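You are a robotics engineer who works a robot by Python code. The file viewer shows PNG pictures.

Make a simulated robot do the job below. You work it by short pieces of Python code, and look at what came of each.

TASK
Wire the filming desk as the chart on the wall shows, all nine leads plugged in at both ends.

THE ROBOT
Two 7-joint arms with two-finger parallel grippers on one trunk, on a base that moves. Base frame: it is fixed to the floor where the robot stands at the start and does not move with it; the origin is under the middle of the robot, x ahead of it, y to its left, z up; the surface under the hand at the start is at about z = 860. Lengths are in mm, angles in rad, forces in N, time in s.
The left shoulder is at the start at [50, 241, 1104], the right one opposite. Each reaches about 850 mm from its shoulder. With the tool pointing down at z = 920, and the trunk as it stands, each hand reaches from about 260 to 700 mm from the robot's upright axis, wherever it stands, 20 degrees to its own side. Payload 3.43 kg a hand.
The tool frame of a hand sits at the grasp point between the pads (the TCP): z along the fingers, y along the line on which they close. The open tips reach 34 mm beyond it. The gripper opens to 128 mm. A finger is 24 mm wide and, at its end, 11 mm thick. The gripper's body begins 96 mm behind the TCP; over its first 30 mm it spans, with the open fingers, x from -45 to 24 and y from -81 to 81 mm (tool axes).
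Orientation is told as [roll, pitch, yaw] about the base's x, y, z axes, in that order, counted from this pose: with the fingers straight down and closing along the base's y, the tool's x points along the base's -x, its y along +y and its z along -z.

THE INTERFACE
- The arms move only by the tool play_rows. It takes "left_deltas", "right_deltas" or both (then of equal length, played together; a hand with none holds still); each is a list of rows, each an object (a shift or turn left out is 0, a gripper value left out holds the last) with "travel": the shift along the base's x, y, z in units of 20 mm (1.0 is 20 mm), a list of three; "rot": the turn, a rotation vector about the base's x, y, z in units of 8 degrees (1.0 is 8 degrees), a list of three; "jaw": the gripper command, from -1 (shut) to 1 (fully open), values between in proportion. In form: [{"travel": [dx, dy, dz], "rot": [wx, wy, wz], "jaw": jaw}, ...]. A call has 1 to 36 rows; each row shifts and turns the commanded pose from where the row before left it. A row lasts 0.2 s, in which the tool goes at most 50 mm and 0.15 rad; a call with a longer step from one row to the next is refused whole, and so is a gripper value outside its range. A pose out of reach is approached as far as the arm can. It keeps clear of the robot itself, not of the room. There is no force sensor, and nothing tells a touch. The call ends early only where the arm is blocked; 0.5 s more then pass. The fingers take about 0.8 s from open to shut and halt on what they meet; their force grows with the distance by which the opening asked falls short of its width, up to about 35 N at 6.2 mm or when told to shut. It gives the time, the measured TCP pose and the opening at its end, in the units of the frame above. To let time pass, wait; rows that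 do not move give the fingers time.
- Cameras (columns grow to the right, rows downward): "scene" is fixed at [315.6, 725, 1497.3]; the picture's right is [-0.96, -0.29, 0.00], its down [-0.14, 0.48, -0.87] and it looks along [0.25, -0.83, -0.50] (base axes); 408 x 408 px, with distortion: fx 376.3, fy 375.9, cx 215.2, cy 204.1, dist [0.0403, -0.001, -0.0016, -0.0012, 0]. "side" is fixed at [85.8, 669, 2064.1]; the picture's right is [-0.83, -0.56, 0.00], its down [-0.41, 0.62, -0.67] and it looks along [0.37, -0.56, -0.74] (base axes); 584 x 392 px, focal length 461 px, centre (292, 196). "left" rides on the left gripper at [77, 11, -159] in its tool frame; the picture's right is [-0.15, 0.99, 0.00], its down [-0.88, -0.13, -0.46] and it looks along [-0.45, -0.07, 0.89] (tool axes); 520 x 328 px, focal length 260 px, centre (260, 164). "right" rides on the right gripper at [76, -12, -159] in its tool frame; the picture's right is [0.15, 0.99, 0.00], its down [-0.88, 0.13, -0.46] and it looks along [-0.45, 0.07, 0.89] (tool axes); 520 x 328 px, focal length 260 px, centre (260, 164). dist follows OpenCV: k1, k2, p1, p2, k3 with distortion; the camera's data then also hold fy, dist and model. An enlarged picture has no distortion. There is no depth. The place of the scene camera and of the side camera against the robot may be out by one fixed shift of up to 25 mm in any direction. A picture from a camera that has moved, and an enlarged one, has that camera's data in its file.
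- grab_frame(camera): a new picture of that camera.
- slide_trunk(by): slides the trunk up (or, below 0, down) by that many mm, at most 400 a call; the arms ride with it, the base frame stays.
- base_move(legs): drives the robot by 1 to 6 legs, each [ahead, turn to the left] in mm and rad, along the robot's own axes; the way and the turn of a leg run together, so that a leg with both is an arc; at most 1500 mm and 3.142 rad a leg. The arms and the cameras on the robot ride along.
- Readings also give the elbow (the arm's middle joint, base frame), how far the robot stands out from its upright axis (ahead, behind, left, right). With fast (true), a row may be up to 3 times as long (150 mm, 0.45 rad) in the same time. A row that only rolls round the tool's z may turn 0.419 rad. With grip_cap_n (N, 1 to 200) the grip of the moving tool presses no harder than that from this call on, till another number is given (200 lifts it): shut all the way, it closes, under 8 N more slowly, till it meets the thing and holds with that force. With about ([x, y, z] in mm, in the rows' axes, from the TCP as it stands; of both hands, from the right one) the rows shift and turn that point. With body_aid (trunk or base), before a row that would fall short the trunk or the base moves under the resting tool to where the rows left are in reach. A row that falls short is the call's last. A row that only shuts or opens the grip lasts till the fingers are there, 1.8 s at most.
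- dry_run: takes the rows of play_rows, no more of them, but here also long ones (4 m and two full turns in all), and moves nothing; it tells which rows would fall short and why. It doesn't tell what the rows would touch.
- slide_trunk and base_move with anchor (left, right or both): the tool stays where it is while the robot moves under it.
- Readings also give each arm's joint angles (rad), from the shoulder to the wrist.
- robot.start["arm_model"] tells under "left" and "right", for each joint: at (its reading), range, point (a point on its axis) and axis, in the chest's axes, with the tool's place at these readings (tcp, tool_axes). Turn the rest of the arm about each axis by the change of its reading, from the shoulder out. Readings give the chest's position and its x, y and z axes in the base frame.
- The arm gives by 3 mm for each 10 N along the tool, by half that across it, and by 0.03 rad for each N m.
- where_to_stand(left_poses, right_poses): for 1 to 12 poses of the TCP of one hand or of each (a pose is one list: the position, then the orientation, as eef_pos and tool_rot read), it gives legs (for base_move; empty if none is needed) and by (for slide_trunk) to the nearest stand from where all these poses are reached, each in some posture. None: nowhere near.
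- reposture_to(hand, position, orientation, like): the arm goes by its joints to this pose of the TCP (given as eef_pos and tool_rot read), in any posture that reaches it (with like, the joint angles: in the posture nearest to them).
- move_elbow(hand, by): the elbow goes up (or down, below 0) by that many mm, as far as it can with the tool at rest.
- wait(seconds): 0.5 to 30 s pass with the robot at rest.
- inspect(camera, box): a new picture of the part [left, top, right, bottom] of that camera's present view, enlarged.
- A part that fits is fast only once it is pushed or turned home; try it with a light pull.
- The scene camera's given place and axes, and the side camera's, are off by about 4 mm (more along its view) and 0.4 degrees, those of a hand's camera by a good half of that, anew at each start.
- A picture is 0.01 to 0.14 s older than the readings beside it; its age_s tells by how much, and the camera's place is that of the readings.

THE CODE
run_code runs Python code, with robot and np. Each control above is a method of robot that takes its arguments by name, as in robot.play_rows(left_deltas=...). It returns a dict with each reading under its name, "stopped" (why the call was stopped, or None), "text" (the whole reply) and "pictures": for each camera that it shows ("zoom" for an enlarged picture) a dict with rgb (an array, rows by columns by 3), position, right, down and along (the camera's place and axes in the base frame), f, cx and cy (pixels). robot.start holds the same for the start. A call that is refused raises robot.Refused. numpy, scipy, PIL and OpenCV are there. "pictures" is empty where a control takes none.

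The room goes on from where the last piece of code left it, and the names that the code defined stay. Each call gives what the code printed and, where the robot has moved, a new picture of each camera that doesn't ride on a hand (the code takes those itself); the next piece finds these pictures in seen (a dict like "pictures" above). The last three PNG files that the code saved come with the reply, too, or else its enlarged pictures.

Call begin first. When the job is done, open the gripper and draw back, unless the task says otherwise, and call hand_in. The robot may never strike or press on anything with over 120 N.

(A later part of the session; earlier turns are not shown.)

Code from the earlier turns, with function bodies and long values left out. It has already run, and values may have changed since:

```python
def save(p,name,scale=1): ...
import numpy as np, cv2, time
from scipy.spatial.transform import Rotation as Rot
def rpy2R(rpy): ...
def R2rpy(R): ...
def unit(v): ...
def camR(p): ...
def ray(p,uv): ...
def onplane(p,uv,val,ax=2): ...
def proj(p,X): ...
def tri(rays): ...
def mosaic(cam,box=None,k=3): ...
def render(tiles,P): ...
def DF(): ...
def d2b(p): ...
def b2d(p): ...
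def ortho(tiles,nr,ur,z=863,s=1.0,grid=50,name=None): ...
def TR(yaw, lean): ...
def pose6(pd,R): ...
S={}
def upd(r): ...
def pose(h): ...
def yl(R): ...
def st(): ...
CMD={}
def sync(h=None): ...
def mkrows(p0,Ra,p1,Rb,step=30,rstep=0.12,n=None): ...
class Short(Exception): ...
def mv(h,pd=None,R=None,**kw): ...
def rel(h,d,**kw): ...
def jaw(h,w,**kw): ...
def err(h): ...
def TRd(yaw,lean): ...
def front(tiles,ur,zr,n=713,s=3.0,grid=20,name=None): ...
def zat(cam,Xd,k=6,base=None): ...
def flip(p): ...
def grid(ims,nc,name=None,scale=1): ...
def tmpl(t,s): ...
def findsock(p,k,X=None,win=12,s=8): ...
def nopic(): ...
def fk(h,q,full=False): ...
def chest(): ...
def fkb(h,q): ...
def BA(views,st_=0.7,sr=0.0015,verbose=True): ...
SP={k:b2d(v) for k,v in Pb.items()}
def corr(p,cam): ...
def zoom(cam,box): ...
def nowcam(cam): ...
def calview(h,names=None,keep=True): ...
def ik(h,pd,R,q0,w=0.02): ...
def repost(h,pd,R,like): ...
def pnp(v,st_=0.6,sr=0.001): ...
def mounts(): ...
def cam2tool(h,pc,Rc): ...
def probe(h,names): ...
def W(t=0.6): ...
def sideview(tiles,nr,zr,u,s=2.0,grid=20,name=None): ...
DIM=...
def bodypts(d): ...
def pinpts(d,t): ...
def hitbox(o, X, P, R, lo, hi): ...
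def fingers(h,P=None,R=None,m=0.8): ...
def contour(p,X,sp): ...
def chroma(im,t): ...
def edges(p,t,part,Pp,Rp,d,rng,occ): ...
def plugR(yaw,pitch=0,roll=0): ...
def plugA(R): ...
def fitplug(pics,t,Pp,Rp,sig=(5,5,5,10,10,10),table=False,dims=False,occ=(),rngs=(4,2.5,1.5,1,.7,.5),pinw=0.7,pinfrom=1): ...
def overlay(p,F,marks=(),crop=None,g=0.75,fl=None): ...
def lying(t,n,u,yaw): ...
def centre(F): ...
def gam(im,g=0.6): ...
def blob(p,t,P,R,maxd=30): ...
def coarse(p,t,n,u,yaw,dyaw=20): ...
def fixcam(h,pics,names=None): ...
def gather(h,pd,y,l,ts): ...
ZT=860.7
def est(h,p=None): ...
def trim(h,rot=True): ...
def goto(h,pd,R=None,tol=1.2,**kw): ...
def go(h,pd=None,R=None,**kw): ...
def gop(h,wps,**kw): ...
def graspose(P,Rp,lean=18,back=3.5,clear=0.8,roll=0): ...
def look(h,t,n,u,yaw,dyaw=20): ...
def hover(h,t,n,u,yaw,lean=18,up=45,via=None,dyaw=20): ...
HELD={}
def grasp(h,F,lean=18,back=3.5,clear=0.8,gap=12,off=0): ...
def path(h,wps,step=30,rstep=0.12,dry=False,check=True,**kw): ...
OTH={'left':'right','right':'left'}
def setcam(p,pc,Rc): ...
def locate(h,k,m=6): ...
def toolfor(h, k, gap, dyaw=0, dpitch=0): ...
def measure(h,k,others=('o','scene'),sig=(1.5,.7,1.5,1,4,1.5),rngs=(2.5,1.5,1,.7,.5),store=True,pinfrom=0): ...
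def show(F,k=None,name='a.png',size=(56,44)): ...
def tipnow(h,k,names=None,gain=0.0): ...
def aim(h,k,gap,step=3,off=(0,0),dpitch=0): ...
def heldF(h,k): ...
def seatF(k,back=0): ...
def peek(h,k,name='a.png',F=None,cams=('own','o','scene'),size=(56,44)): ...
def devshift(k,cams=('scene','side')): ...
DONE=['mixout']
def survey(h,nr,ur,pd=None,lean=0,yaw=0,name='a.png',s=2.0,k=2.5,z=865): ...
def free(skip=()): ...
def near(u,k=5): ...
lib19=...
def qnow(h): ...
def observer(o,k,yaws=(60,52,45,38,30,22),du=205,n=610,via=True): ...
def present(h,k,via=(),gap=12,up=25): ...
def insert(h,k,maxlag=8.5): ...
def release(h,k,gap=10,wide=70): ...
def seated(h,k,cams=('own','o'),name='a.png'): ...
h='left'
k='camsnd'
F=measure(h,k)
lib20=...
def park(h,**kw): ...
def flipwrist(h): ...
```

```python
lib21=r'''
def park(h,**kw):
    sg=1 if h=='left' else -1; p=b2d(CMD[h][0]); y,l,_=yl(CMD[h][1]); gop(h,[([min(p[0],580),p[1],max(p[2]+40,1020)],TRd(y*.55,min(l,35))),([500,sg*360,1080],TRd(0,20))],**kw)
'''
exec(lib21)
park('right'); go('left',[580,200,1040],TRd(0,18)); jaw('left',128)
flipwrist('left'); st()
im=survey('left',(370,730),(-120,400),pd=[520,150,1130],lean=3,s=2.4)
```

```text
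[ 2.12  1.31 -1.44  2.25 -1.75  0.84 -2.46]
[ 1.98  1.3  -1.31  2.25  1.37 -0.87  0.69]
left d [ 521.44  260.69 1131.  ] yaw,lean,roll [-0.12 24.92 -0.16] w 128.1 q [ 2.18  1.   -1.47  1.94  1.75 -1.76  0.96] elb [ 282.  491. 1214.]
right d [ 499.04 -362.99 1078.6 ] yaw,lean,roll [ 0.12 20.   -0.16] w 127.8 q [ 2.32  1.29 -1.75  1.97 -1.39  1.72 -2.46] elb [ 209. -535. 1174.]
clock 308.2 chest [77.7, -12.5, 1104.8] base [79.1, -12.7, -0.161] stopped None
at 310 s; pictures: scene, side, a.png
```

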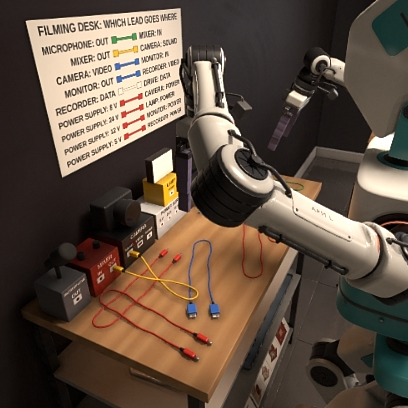

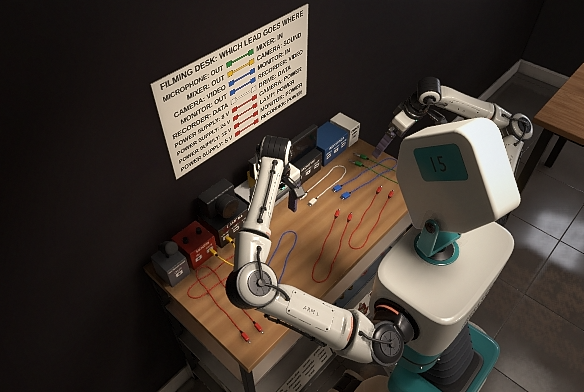

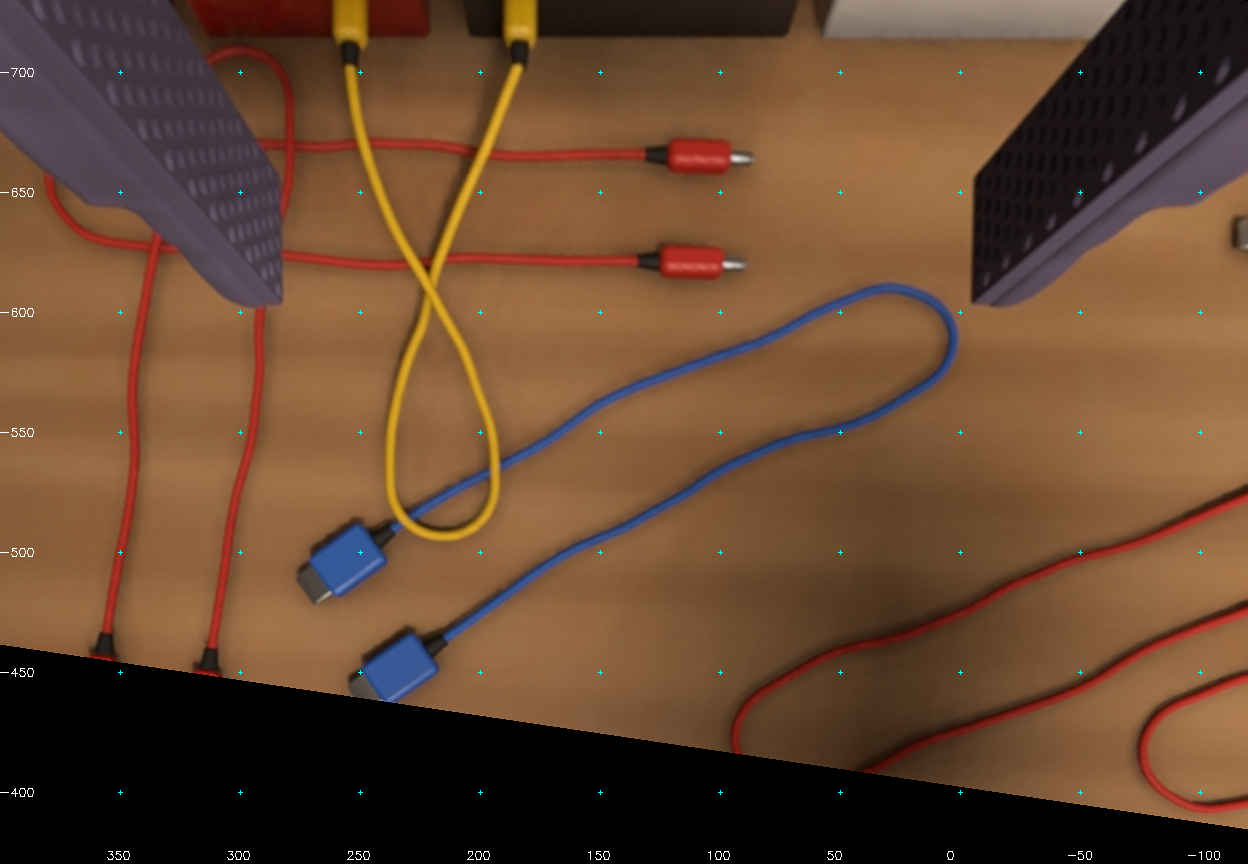

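```python
lib22=r'''
OBS={'micb':(714,790,327,399,860,940),'mich':(698,790,343,383,975,1045),'mix':(714,800,222,314,860,942),'knob':(735,780,235,300,940,960),'camb':(713.8,810,72,205,860,947),'lens':(728,790,106,170,945,1020),'camt':(760,810,85,195,945,1030),
'psu':(713.6,810,-108,57,860,947),'lampb':(720,790,-65,14,945,1014),'lampp':(745,785,-70,19,1010,1082),'monb':(713.5,790,-280,-133,860,947),'scr':(742,775,-282,-130,945,1052),'rec':(713.4,810,-430,-297,860,947),'drv':(713.3,830,-503,-443,860,947),'wall':(825,900,-2000,2000,0,2500),'desk':(373,830,-512,412,820,860.7)}
def _box(lo,hi,d=9):
    g=np.stack(np.meshgrid(*[np.linspace(a,b,max(2,int((b-a)/d)+1)) for a,b in zip(lo,hi)],indexing='ij'),-1).reshape(-1,3)
    return g[((g<=np.array(lo)+1e-6)|(g>=np.array(hi)-1e-6)).any(1)]
_BODY=np.vstack([_box([-45,-81,-126],[24,81,-96]),_box([-50,-75,-170],[40,75,-126],14),_box([-48,-48,-280],[48,48,-170],20),_box([50,-38,-190],[102,38,-135],14)])
def gpts(w):
    w=w/2; return np.vstack([_BODY,_box([-12,w,5],[12,w+11,34]),_box([-12,-w-11,5],[12,-w,34]),_box([-14,w,-96],[14,w+19,5]),_box([-14,-w-19,-96],[14,-w,5])])
def clear1(P,R,w,G=None):
    X=b2d(P+(gpts(w) if G is None else G)@R.T); best=(1e9,None)
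    for k,b in OBS.items():
        lo=np.array(b[::2]);hi=np.array(b[1::2]); q=np.maximum(lo-X,X-hi); d=(np.linalg.norm(np.maximum(q,0),axis=1)+np.minimum(q.max(1),0)).min()
        if k=='desk': d+=4
        if d<best[0]: best=(round(float(d),1),k)
    return best
def clearpath(h,wps,w=None):
    p,R=CMD[h]; G=gpts(S[h+'_gripper_width'] if w is None else w); best=(1e9,None); other=None
    Po,Ro=pose(OTH[h]); from scipy.spatial import cKDTree; T=cKDTree(Po+gpts(S[OTH[h]+'_gripper_width'])@Ro.T)
    for pd,Rn in wps:
        p1=p if pd is None else d2b(pd); R1=R if Rn is None else Rn; dv=Rot.from_matrix(R1@R.T).as_rotvec(); n=int(max(np.linalg.norm(p1-p)/15,np.linalg.norm(dv)/.08))+1
        for s in np.arange(1,n+1)/n:
            P=p+(p1-p)*s; Rs=Rot.from_rotvec(dv*s).as_matrix()@R; c=clear1(P,Rs,0,G); dd=T.query(P+G[::3]@Rs.T)[0].min()-15
            if dd<c[0]: c=(round(float(dd),1),'other hand')
            if c[0]<best[0]: best=c+(b2d(P).round(),)
        p,R=p1,R1
    return best
def gop(h,wps,minc=4,**kw):
    c=clearpath(h,wps)
    if c[0]<minc: print('TOO CLOSE',h,c); raise Short('clearance')
    path(h,wps,check=False,**kw); e,er=err(h)
    if np.linalg.norm(e)>10 or np.linalg.norm(er)>2.5: print('OFF',h,e,er); st(); sync(h); raise Short('off')
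_jaw0=globals().get('_jaw0',jaw)
def jaw(h,w,**kw):
    if w>S[h+'_gripper_width']+20:
        c=clear1(*pose(h),w)
        if c[0]<2: print('TOO CLOSE to open',c); raise Short('clearance')
    return _jaw0(h,w,**kw)
def graspose(P,Rp,lean=18,back=3.5,clear=0.8,roll=0):
    yaw=plugA(Rp)[0]; l=np.radians(lean); fw=np.array([np.cos(np.radians(yaw)),np.sin(np.radians(yaw)),0])
    pd=b2d(P)-fw*(back+12*np.cos(l)+34*np.sin(l)); pd[2]=ZT+clear+12*abs(np.sin(l))+34*np.cos(l); return pd,TRd(yaw,lean)
def hover(h,t,n,u,yaw,lean=18,up=45,via=None,dyaw=20,wide=90):
    pd,R=graspose(*lying(t,n,u,yaw),lean=lean); jaw(h,wide); print('clearance at the grasp',clear1(d2b(pd+[0,0,20]),R,DIM[t][1]+12),clear1(d2b(pd),R,DIM[t][1]+12))
    wps=(via or [])+[(pd+[0,0,up],R)]
    if not path(h,wps,dry=True): raise Short('reach')
    gop(h,wps); W(.5); trim(h); F=look(h,t,n,u,yaw,dyaw); return F
def putdown(h,n,u,yaw,via=(),gap=12,up=40):
    H=HELD[h]; P,Rp=lying(H['t'],n,u,yaw); R=Rp@H['R'].T; pd=b2d(P-R@H['P'])
    gop(h,list(via)+[(pd+[0,0,15],R)],step=12); W(.5); trim(h); mv(h,pd+[0,0,.5],R,step=4); W(.5); jaw(h,DIM[H['t']][1]+gap); W(.5); rel(h,[0,0,up],step=10); HELD.pop(h)
'''
exec(lib22)
F=hover('left','r',663,109,-90,lean=-15,wide=40,via=[([560,110,1030],TRd(-60,0)),([620,110,970],TRd(-90,-15))]); st()
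save(overlay(F['pic'],F,crop=(F['P'],(70,50))),'a.png')
```

```text
clearance at the grasp (5.9, 'lens') (4.8, 'desk')
left dry: every row is in reach
plug r [663.26 111.02 866.57] -92.2 iou 0.87 [(74, 0.1), (32, 0.16)]
left d [662.79 103.37 942.1 ] yaw,lean,roll [-90.15 -14.95   0.11] w 39.5 q [ 1.77  0.06 -1.75  0.85  1.64 -1.76 -0.81] elb [ 433.  240. 1162.]
right d [ 499.17 -363.18 1078.5 ] yaw,lean,roll [ 0.12 20.   -0.16] w 127.8 q [ 2.32  1.29 -1.75  1.97 -1.39  1.72 -2.46] elb [ 205. -536. 1175.]
clock 315.8 chest [78.6, -13.2, 1104.2] base [79.1, -12.7, -0.161] stopped None
at 316 s; pictures: scene, side, a.png
```

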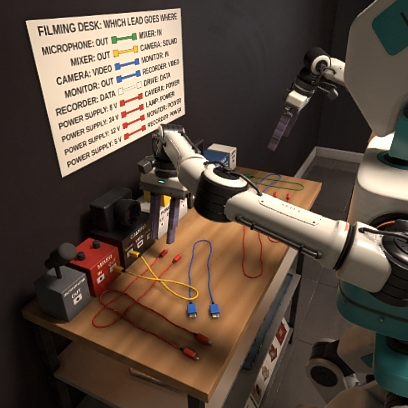

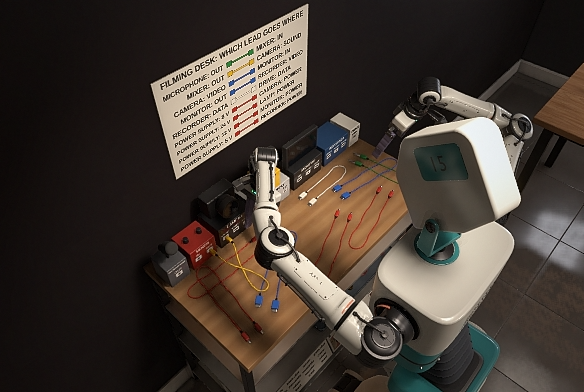

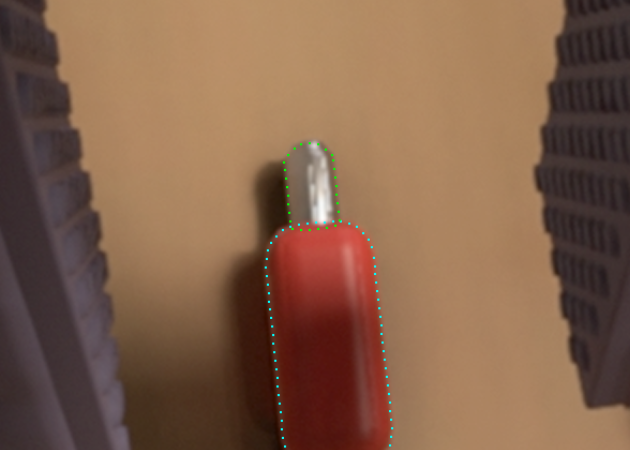

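```python
h='left'
G=grasp(h,F,lean=-15,back=2); rel(h,[0,0,15],step=8)
putdown(h,638,48,-85,via=[([638,75,915],None)])
F=hover(h,'r',620,113,-91,wide=50,via=[([600,80,970],TRd(-90,0))]); st()
grid([overlay(F['pic'],F,crop=(F['P'],(70,50))),zat('scene',[640,90,870],4)],2,'a.png')
```

```text
down [-0.99 -0.01  0.32]
width 10.7
in hand [-14.37  -0.24  29.  ] [2.17 0.01 0.  ] [(15, 0.04), (27, 0.24)]
TOO CLOSE left (-3.9, 'lampb', array([646.,  84., 914.]))
Traceback (most recent call last):
  File "code40", line 4, in <module>
    putdown(h,638,48,-85,via=[([638,75,915],None)])
    ~~~~~~~^^^^^^^^^^^^^^^^^^^^^^^^^^^^^^^^^^^^^^^^
Short: clearance
at 323 s; pictures: scene, side, 1615_zoom.png
```

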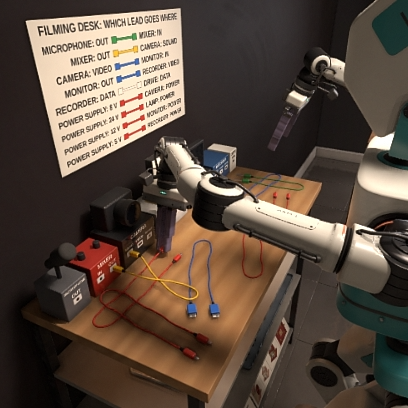

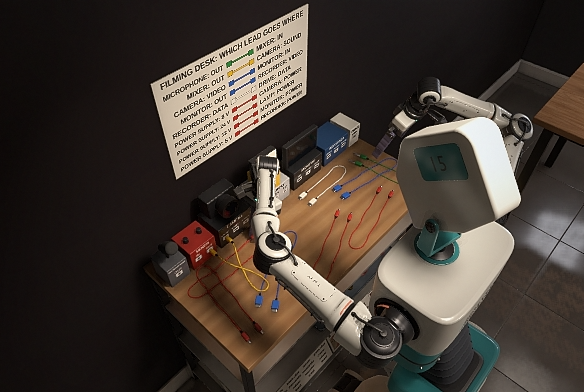

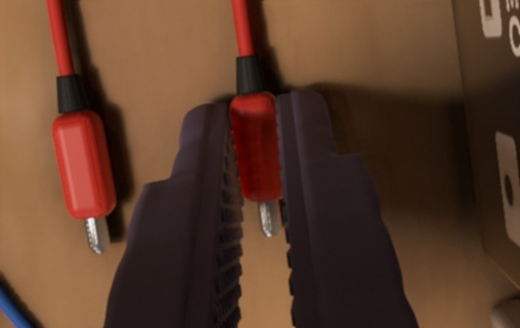

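```python
putdown(h,632,50,-91,via=[([645,102,925],None),([630,95,925],None)],gap=9)
F=hover(h,'r',620,113,-91,wide=50,via=[([600,80,970],TRd(-90,0))]); st()
grid([overlay(F['pic'],F,crop=(F['P'],(80,60))),zat('scene',[640,90,870],5)],2,'a.png')
```

```text
clearance at the grasp (24.8, 'desk') (4.8, 'desk')
left dry: every row is in reach
plug r [618.18 109.14 866.61] -79.3 iou 0.81 [(59, 0.09), (20, 0.22)]
left d [620.99 126.31 941.5 ] yaw,lean,roll [-91.05  17.7    0.33] w 49.8 q [ 1.67  0.59 -1.51  1.37  1.84 -1.48 -0.8 ] elb [ 398.  394. 1131.]
right d [ 499.98 -364.46 1079.6 ] yaw,lean,roll [ 0.12 20.   -0.16] w 127.8 q [ 2.33  1.28 -1.75  1.96 -1.38  1.73 -2.46] elb [ 207. -531. 1168.]
clock 333.3 chest [77.6, -11.8, 1099.7] base [79.1, -12.7, -0.161] stopped None
at 333 s; pictures: scene, side, a.png
```

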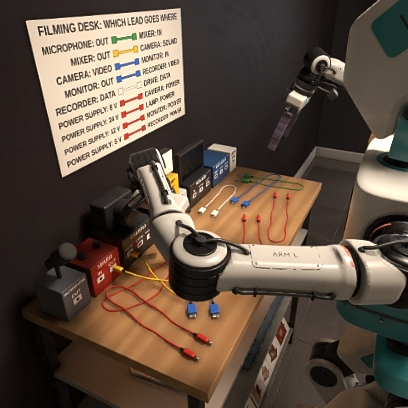

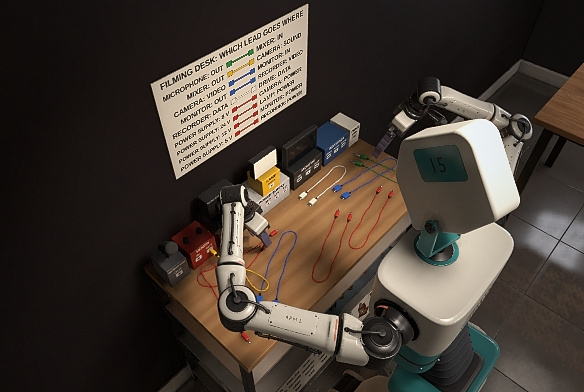

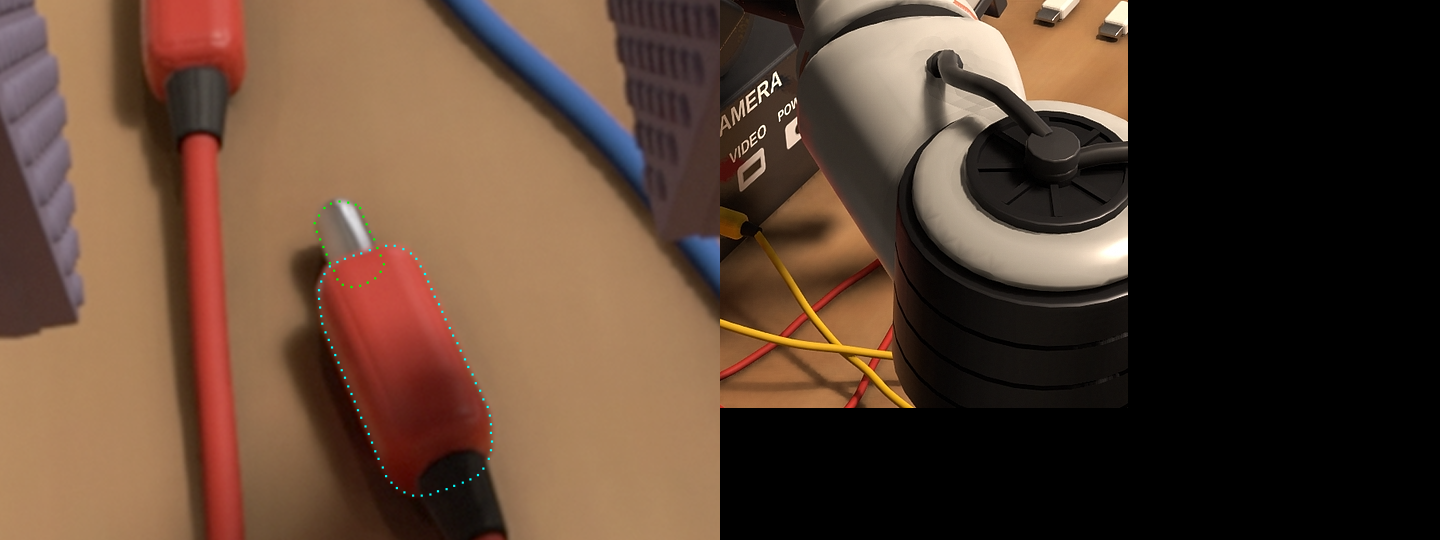

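```python
k='campow'
G=grasp(h,F,gap=7); rel(h,[0,0,30],step=10)
present(h,k,via=[([600,110,960],TRd(-45,18))])
observer('right',k,yaws=(52,45,38,30))
F=measure(h,k); show(F,k)
```

```text
down [-0.95 -1.41  0.06]
width 10.9
in hand [-14.25   0.04  37.77] [-0.09  0.01  0.  ] [(12, 0.11), (12, 0.22)]
observer [585.77 -95.24 950.72] 52 [ 1.83  0.91 -1.81  2.01 -1.61  0.75 -2.89]
tip-sock [-12.73   1.25   1.29] ang [ 1.    3.82 -0.08] shift in hand [-0.15 -0.79  0.32] [-0.   -4.07  0.97] [(5, np.float64(0.4)), (4, np.float64(0.7))] [(12, 0.03), (18, 0.08), (2, 0.79), (11, 0.05), (4, 1.32), (7, 0.08)]
at 350 s; pictures: scene, side, a.png
```

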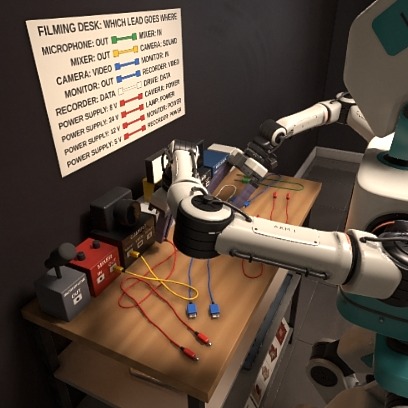

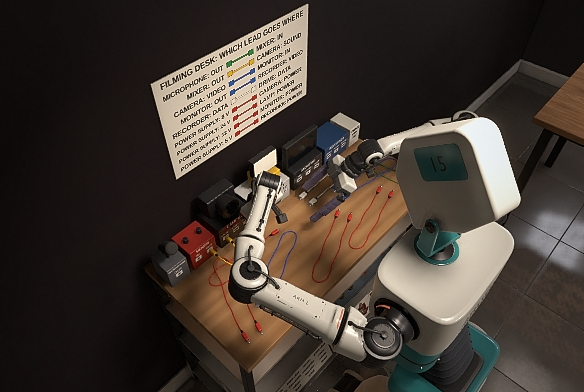

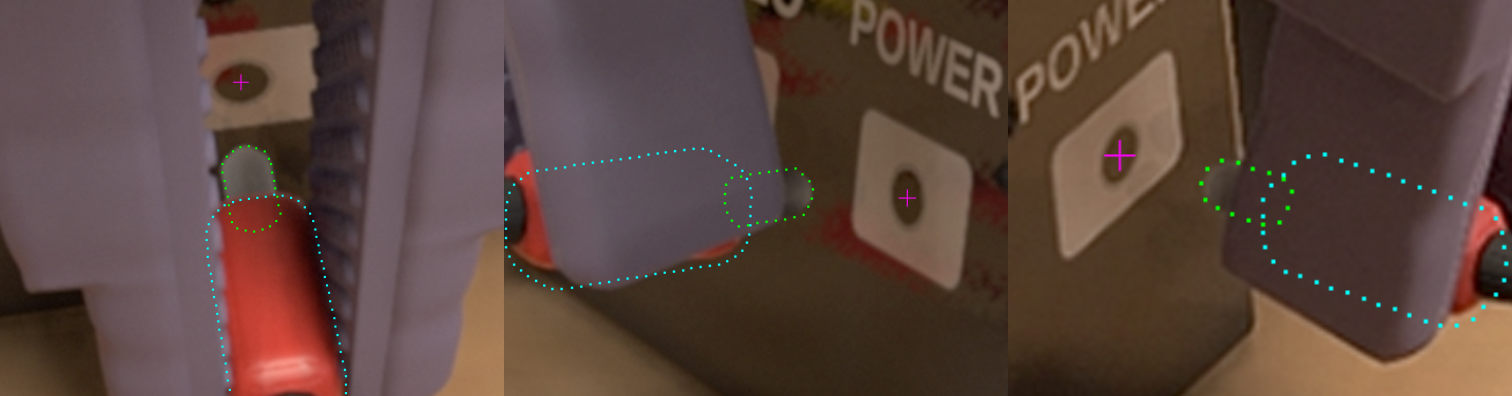

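```python
lib23=r'''
def reheld(h,G):
    z=G['pic']; Pc,Rc=cam2tool(h,z['position'],camR(z)); HELD[h].update(P=Rc.T@(G['P']-Pc),R=Rc.T@G['R'])
_measure0=globals().get('_measure0',measure)
def measure(h,k,**kw):
    kw.setdefault('sig',(1.5,.7,1.5,.3,.45,.5)); return _measure0(h,k,**kw)
'''
exec(lib23)
reheld(h,G); F=measure(h,k); show(F,k,'b.png')
if insert(h,k):
    release(h,k); seated(h,k)
else: peek(h,k)
```

```text
tip-sock [-12.76   1.25   1.08] ang [-0.19  0.09 -0.05] shift in hand [-0.2  -0.6   0.69] [ 0.   -0.34 -0.21] [(5, np.float64(0.4)), (4, np.float64(0.7))] [(11, 0.54), (16, 0.1), (0, None), (12, 0.07), (1, 0.79), (7, 0.05)]
  tip [-8.19 -0.91 -0.09] ang [-0.2  0.1 -0. ] lag [-1.23 -0.76 -0.14] 6 0.4
  tip [-4.25 -0.71 -0.21] ang [-0.2  0.1  0. ] lag [-0.1  -0.61 -0.26] 6 0.7
  tip [-1.44  0.23  0.8 ] ang [ 0.3  0.1 -0. ] lag [0.02 0.09 0.76] 6 0.6
  tip [-5.05  0.31  0.41] ang [ 0.3  0.1 -0. ] lag [-0.92  0.14  0.34] 6 0.6
  tip [-1.85 -0.53  0.27] ang [0.3 0.1 0. ] lag [-0.4  -0.69  0.22] 6 0.6
  tip [ 0.58 -0.03 -0.29] ang [-0.2  0.  -0. ] lag [-0.92  0.09 -0.29] 5 0.7
  tip [ 1.81 -0.12 -0.1 ] ang [ 0.1 -0.2  0. ] lag [-1.56 -0.18  0.03] 5 0.4
  tip [ 2.53 -0.07 -0.04] ang [-0.1 -0.4 -0. ] lag [-2.75 -0.01  0.2 ] 5 0.3
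  tip [ 3.91 -0.05 -0.1 ] ang [-0.1 -0.7 -0. ] lag [-3.19  0.05  0.33] 5 0.3
  tip [ 5.8  -0.11 -0.08] ang [ 0.1 -1.   0.2] lag [-4.13 -0.28  0.53] 5 0.4
  tip [ 8.48 -0.08 -0.15] ang [-0.  -0.8  0.1] lag [-3.58 -0.1   0.31] 5 0.4
  tip [ 9.55 -0.08 -0.09] ang [-0.1 -0.9  0.2] lag [-4.45 -0.14  0.45] 5 0.4
  tip [ 9.65 -0.1  -0.17] ang [-0.1 -1.1  0.3] lag [-6.22 -0.19  0.5 ] 5 0.4
  tip [ 9.66 -0.08 -0.15] ang [-0.1  0.1 -0.1] lag [ 1.56  0.03 -0.21] 5 0.5
  tip [ 9.7  -0.08 -0.12] ang [-0.  -0.3  0. ] lag [-0.29 -0.09  0.05] 5 0.7
home 9.65 of 9.0 holds
campow seat [-0.    0.01  0.08] [0.88 0.04 4.74] [(64, 0.08), (61, 0.12)]
at 375 s; pictures: scene, side, b.png, a.png
```

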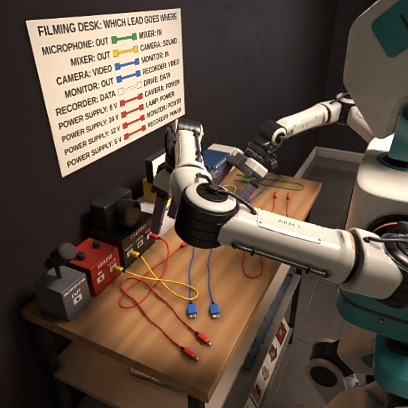

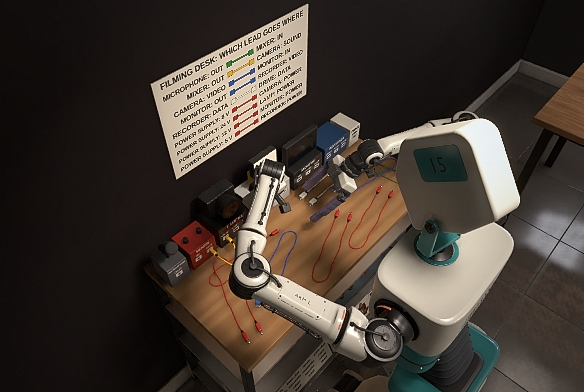

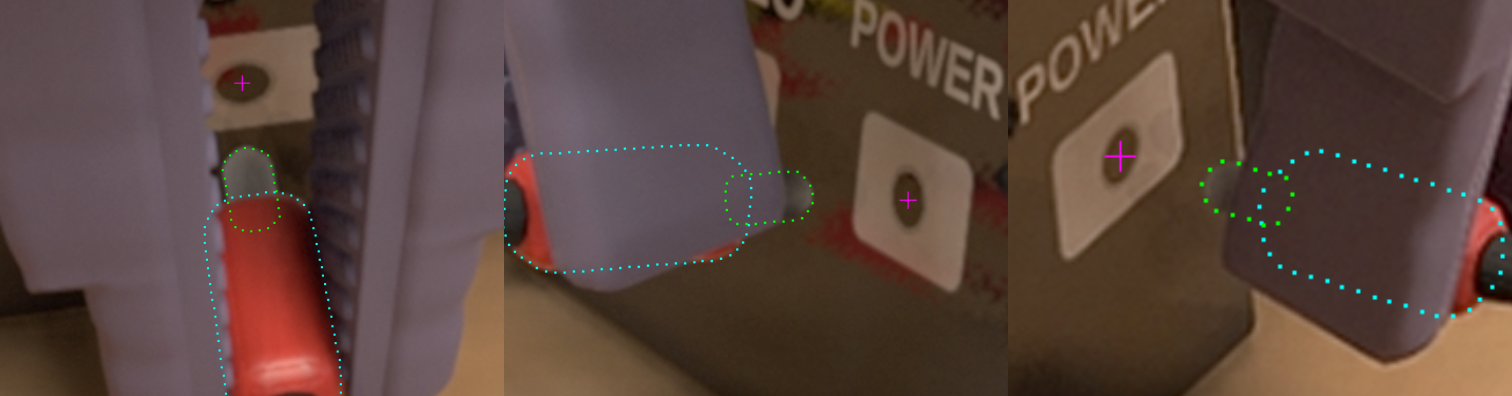

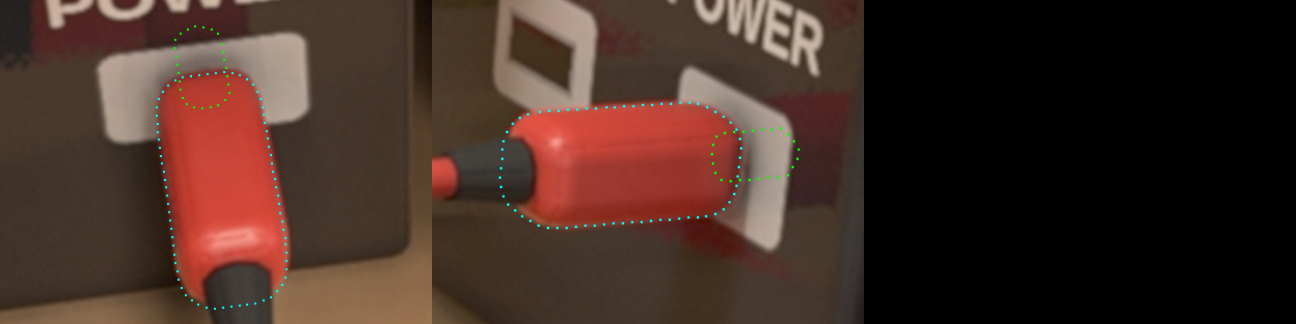

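```python
DIM['r'][4]=9.35
lib24=r'''
LOG=[]
def tipnow(h,k,names=None,gain=0.0):
    v=calview(h,names or near(SP[k][1],7),keep=False); pc,Rc,x,mm=pnp(v); Pt,Rt=cam2tool(h,pc,Rc); H=HELD[h]
    R=Rt@H['R']; tip=b2d(Pt+Rt@H['P']+R[:,0]*DIM[H['t']][4])-SP[k]; lag=b2d(Pt-CMD[h][0])
    if gain:
        p,Rr=CMD[h]; CMD[h]=(p+gain*(Pt-p),Rot.from_rotvec(gain*Rot.from_matrix(Rt@Rr.T).as_rotvec()).as_matrix()@Rr)
    print('(%.1f %.1f %.1f|%.1f|%d%s)'%(*tip,lag[0],len(v['obs']),' !%.1f'%mm if mm>2 else ''),end=' '); return tip,lag,list(v['obs'])
def finish(h,k,cams=('own','o')):
    if insert(h,k):
        release(h,k); seated(h,k,cams); return True
    peek(h,k); return False
'''
exec(lib24)
park('right'); k='v8'
F=hover(h,'r',632,50,-91,wide=44,via=[([610,80,985],TRd(-45,18))])
o1=overlay(F['pic'],F,crop=(F['P'],(80,60))); save(o1,'b.png',.7)
```

```text
clearance at the grasp (13.8, 'lens') (4.8, 'desk')
left dry: every row is in reach
plug r [633.31  49.63 866.59] -98.3 iou 0.77 [(69, 0.13), (20, 0.12)]
at 383 s; pictures: scene, side, b.png
```

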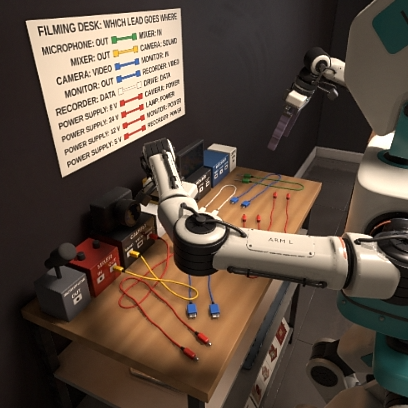

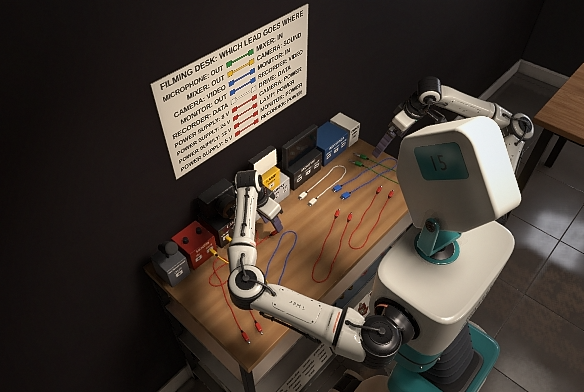

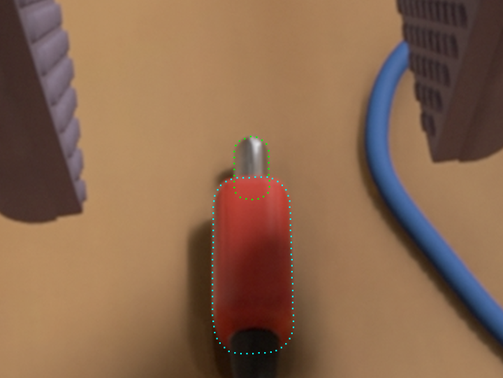

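```python
print(clear1(d2b(graspose(F['P'],F['R'])[0]+[0,0,15]),graspose(F['P'],F['R'])[1],20))
G=grasp(h,F,gap=8); rel(h,[0,0,30],step=10)
present(h,k,via=[([605,40,955],TRd(-50,18))])
observer('right',k,yaws=(52,45,38,30))
F=measure(h,k); show(F,k)
```

```text
(4.3, 'lens')
down [ 0.28 -0.57 -0.16]
width 10.7
in hand [-17.29  -0.15  38.27] [ 1.85 -0.    0.01] [(12, 0.18), (12, 0.16)]
observer [ 563.4  -141.19  950.72] 45 [ 1.84  1.06 -1.81  2.14 -1.71  0.8  -2.77]
tip-sock [-13.85   0.18   1.19] ang [-0.08  0.67 -0.28] shift in hand [-1.28 -0.53  0.93] [ 0.  -0.3 -0.3] [(4, np.float64(0.4)), (4, np.float64(0.2))] [(13, 0.04), (17, 0.13), (0, None), (9, 0.07), (0, None), (13, 0.09)]
at 400 s; pictures: scene, side, a.png
```

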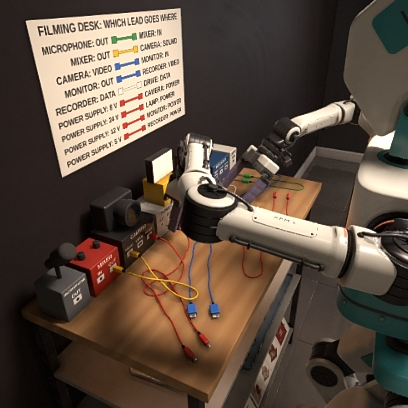

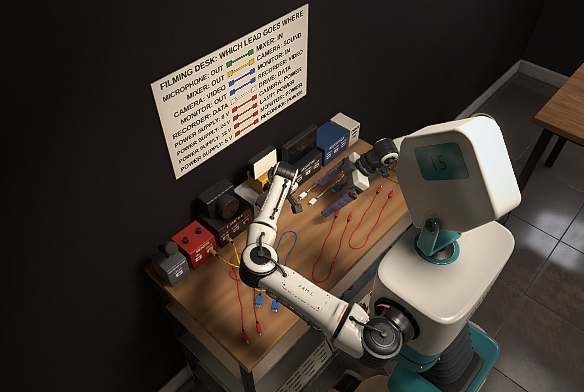

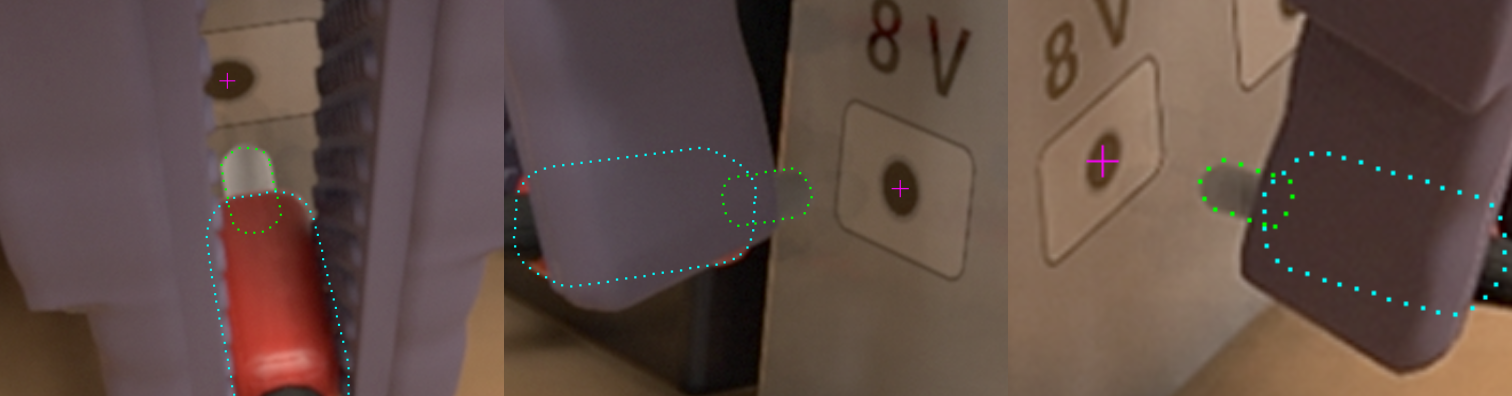

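```python
if finish(h,k):
    park('right'); go(h,[580,80,1040],TRd(0,15))
    im=survey('left',(370,730),(-120,410),pd=[490,170,1120],lean=2,s=2.3,name='b.png')
```

```text
(-6.4 0.8 -0.3|0.7|5) (-3.7 -0.3 -0.3|0.6|5) (-0.6 0.1 -0.5|1.0|5) (1.4 0.1 0.1|-0.1|4) (2.4 0.1 0.1|-1.1|4) (3.7 0.1 0.1|-1.7|4) (4.5 0.0 0.1|-3.7|4) (7.8 0.0 -0.0|-3.3|4) (9.0 -0.1 0.0|-4.1|4) (9.1 -0.1 -0.0|-5.9|4) (9.1 -0.1 0.2|1.4|4) (9.1 -0.1 0.1|-0.4|4) home 9.08 of 9.35 holds
v8 seat [-0.23 -0.06  0.13] [-1.35 -0.76  1.02] [(65, 0.05), (63, 0.12)]
at 429 s; pictures: scene, side, a.png, b.png
```

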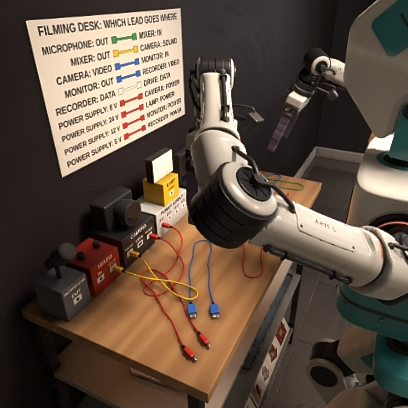

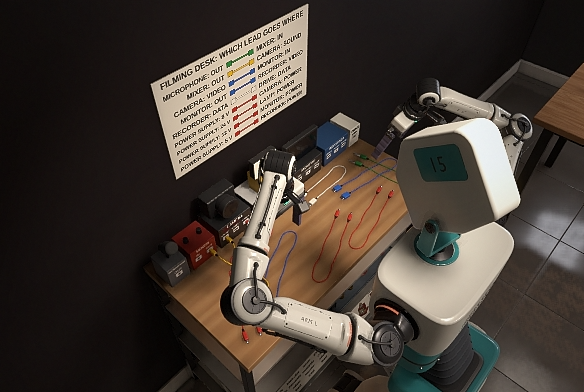

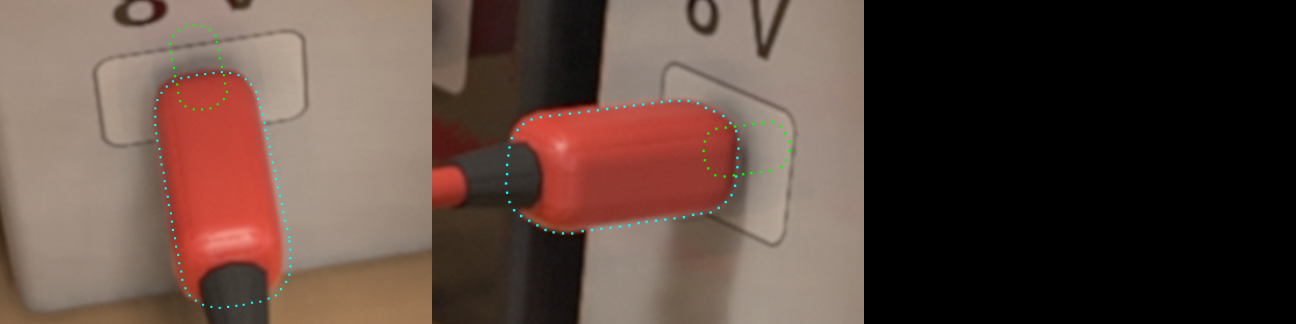

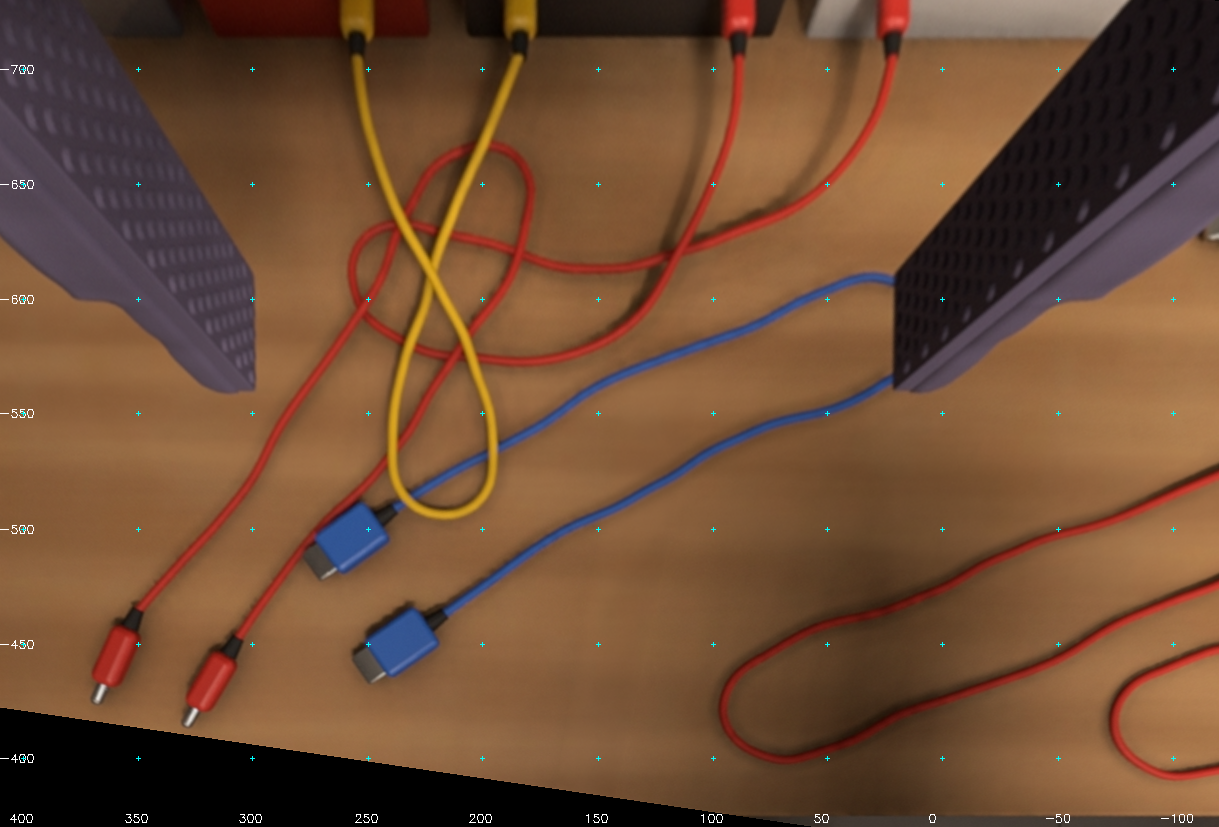

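```python
F=hover(h,'r',435,318,-208,wide=70,via=[([500,260,1060],TRd(-70,10)),([470,300,1020],TRd(-140,10))]); st()
save(overlay(F['pic'],F,crop=(F['P'],(80,60))),'b.png',.7)
```

```text
clearance at the grasp (24.8, 'desk') (4.8, 'desk')
left dry: every row is in reach
plug r [436.13 316.8  866.57] 148.9 iou 0.76 [(67, 0.1), (20, 0.07)]
left d [445.64 311.56 941.1 ] yaw,lean,roll [152.11  18.05   0.49] w 69.6 q [ 1.77  1.03 -1.62  1.9   1.84 -1.94 -2.73] elb [ 306.  498. 1138.]
right d [ 499.06 -359.95 1078.2 ] yaw,lean,roll [ 0.1  20.05 -0.22] w 127.8 q [ 2.32  1.29 -1.75  1.98 -1.39  1.71 -2.45] elb [ 207. -537. 1175.]
clock 437.7 chest [78.8, -12.8, 1105.0] base [79.1, -12.7, -0.161] stopped None
at 438 s; pictures: scene, side, b.png
```

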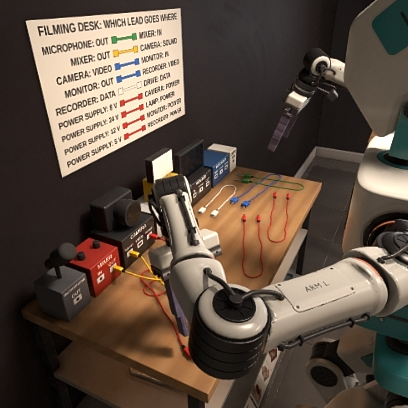

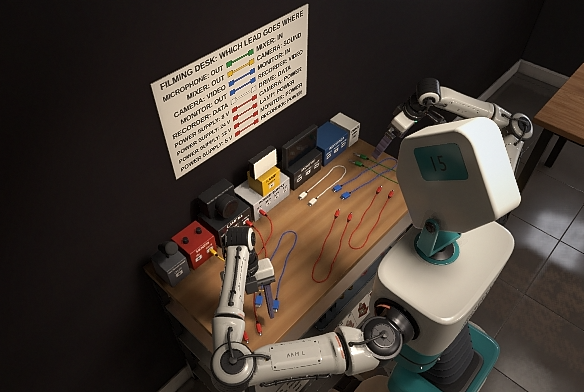

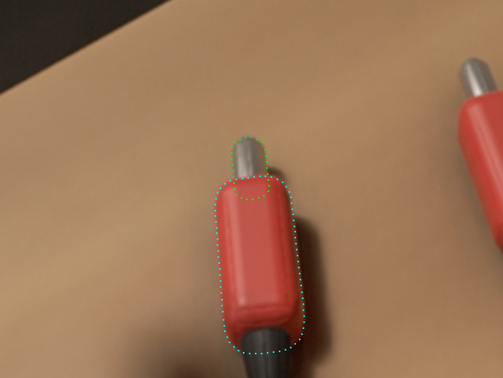

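```python
G=grasp(h,F,gap=10); rel(h,[-5,10,25],step=10)
wps=[([440,400,980],TRd(-170,8)),([460,430,1060],TRd(-110,15)),([490,440,1160],TRd(-50,30)),([540,420,1280],TRd(0,55)),([540,380,1450],TRd(0,80))]
if path(h,wps,dry=True):
    gop(h,wps[:3],step=15,rstep=.08); W(); st()
z=zoom('side',[140,190,330,370]); save(z,'a.png',1.6)
```

```text
down [ 0.06 -0.3   0.23]
width 11.0
in hand [-16.16  -0.57  37.83] [-0.06 -0.01 -0.  ] [(13, 0.04), (17, 0.1)]
left dry: every row is in reach
left d [ 486.78  440.48 1161.7 ] yaw,lean,roll [-50.13  29.85  -0.3 ] w 11.0 q [ 2.4   1.36 -1.66  1.45  2.04 -1.89 -0.56] elb [ 188.  541. 1162.]
right d [ 499.06 -359.95 1078.2 ] yaw,lean,roll [ 0.1  19.94 -0.38] w 127.8 q [ 2.33  1.28 -1.75  1.98 -1.39  1.72 -2.45] elb [ 207. -532. 1172.]
clock 454.5 chest [78.0, -13.4, 1102.8] base [79.1, -12.7, -0.161] stopped None
at 455 s; pictures: scene, side, a.png
```

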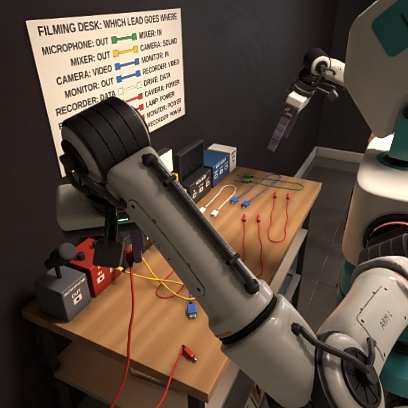

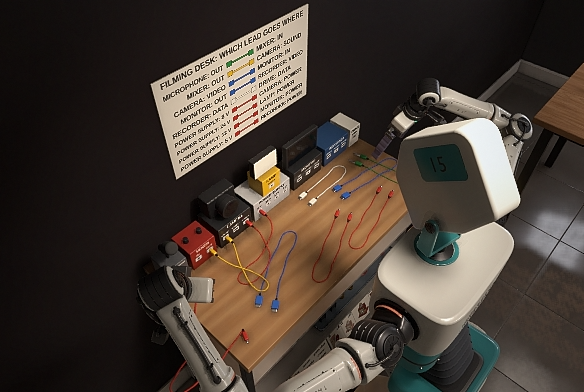

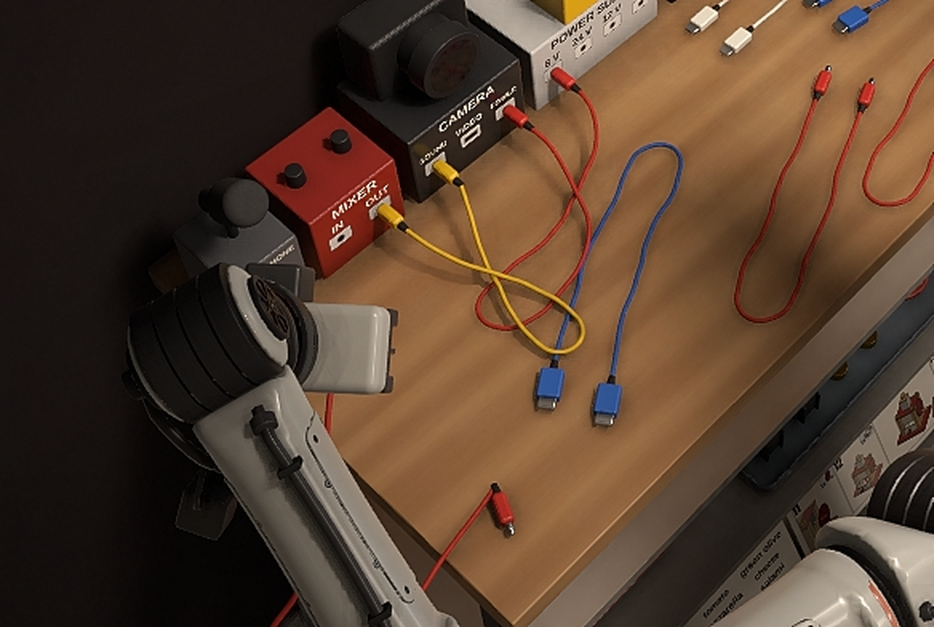

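```python
wps=[([520,340,1280],TRd(-15,55)),([540,310,1460],TRd(0,80))]
if path(h,wps,dry=True):
    gop(h,wps,step=15,rstep=.08); W(1.5); st()
z=zoom('scene',[60,130,330,400]); save(z,'a.png',1.6)
```

```text
left dry: every row is in reach
left d [ 536.35  312.26 1458.8 ] yaw,lean,roll [-0.16 79.76 -0.05] w 11.0 q [ 2.63  0.98 -1.44  1.67  1.37 -1.45  0.69] elb [ 222.  486. 1270.]
right d [ 499.06 -359.95 1078.2 ] yaw,lean,roll [-0.02 19.94 -0.38] w 127.8 q [ 2.32  1.28 -1.75  1.98 -1.39  1.72 -2.45] elb [ 209. -535. 1175.]
clock 461.2 chest [78.5, -12.3, 1102.8] base [79.1, -12.7, -0.161] stopped None
at 461 s; pictures: scene, side, a.png
```

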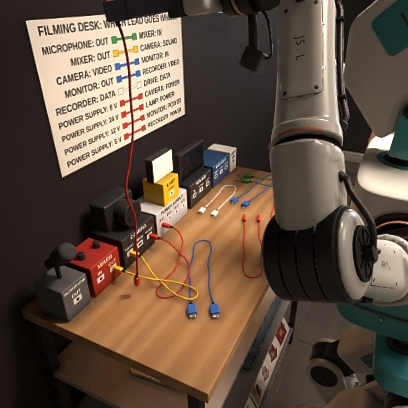

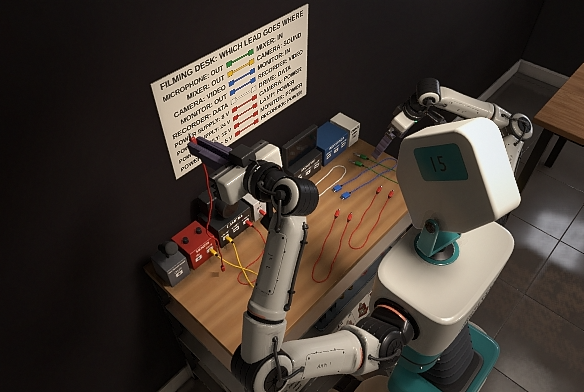

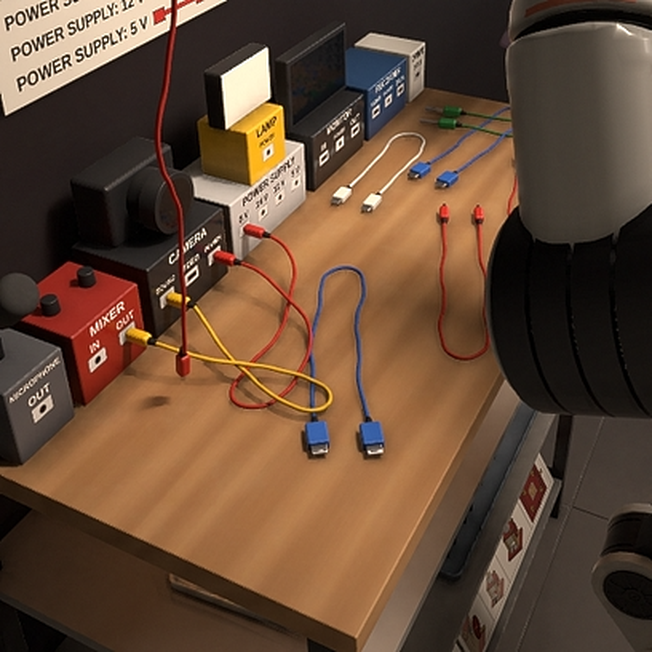

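```python
sp=nowcam('side'); X,e=tri([ray(z,np.array([183,374])/1.6),ray(sp,(222.5,273))]); print(b2d(X),e,b2d(X)-b2d(CMD[h][0]))
wps=[([540,200,1480],TRd(-10,80)),([560,60,1480],TRd(-20,80)),([625,-55,1470],TRd(-20,80))]
if path(h,wps,dry=True):
    gop(h,wps,step=12,rstep=.08); W(2); st()
z=zoom('scene',[140,150,280,290]); z2=flip(zat('right',[640,-60,900],2)); grid([z,z2],2,'a.png',1.5)
```

```text
[618.6  280.66 912.36] [1.7, 1.7] [  78.6   -29.34 -547.64]
left dry: every row is in reach
left d [ 621.24  -52.96 1470.1 ] yaw,lean,roll [-20.21  79.87  -0.07] w 11.0 q [ 2.48  0.14 -1.46  1.13  1.33 -1.13  0.88] elb [ 317.  266. 1352.]
right d [ 499.06 -359.95 1078.2 ] yaw,lean,roll [ 0.1  19.94 -0.38] w 127.8 q [ 2.32  1.29 -1.75  1.98 -1.39  1.71 -2.45] elb [ 209. -536. 1174.]
clock 473.1 chest [77.7, -12.2, 1103.5] base [79.1, -12.7, -0.161] stopped None
at 473 s; pictures: scene, side, a.png
```

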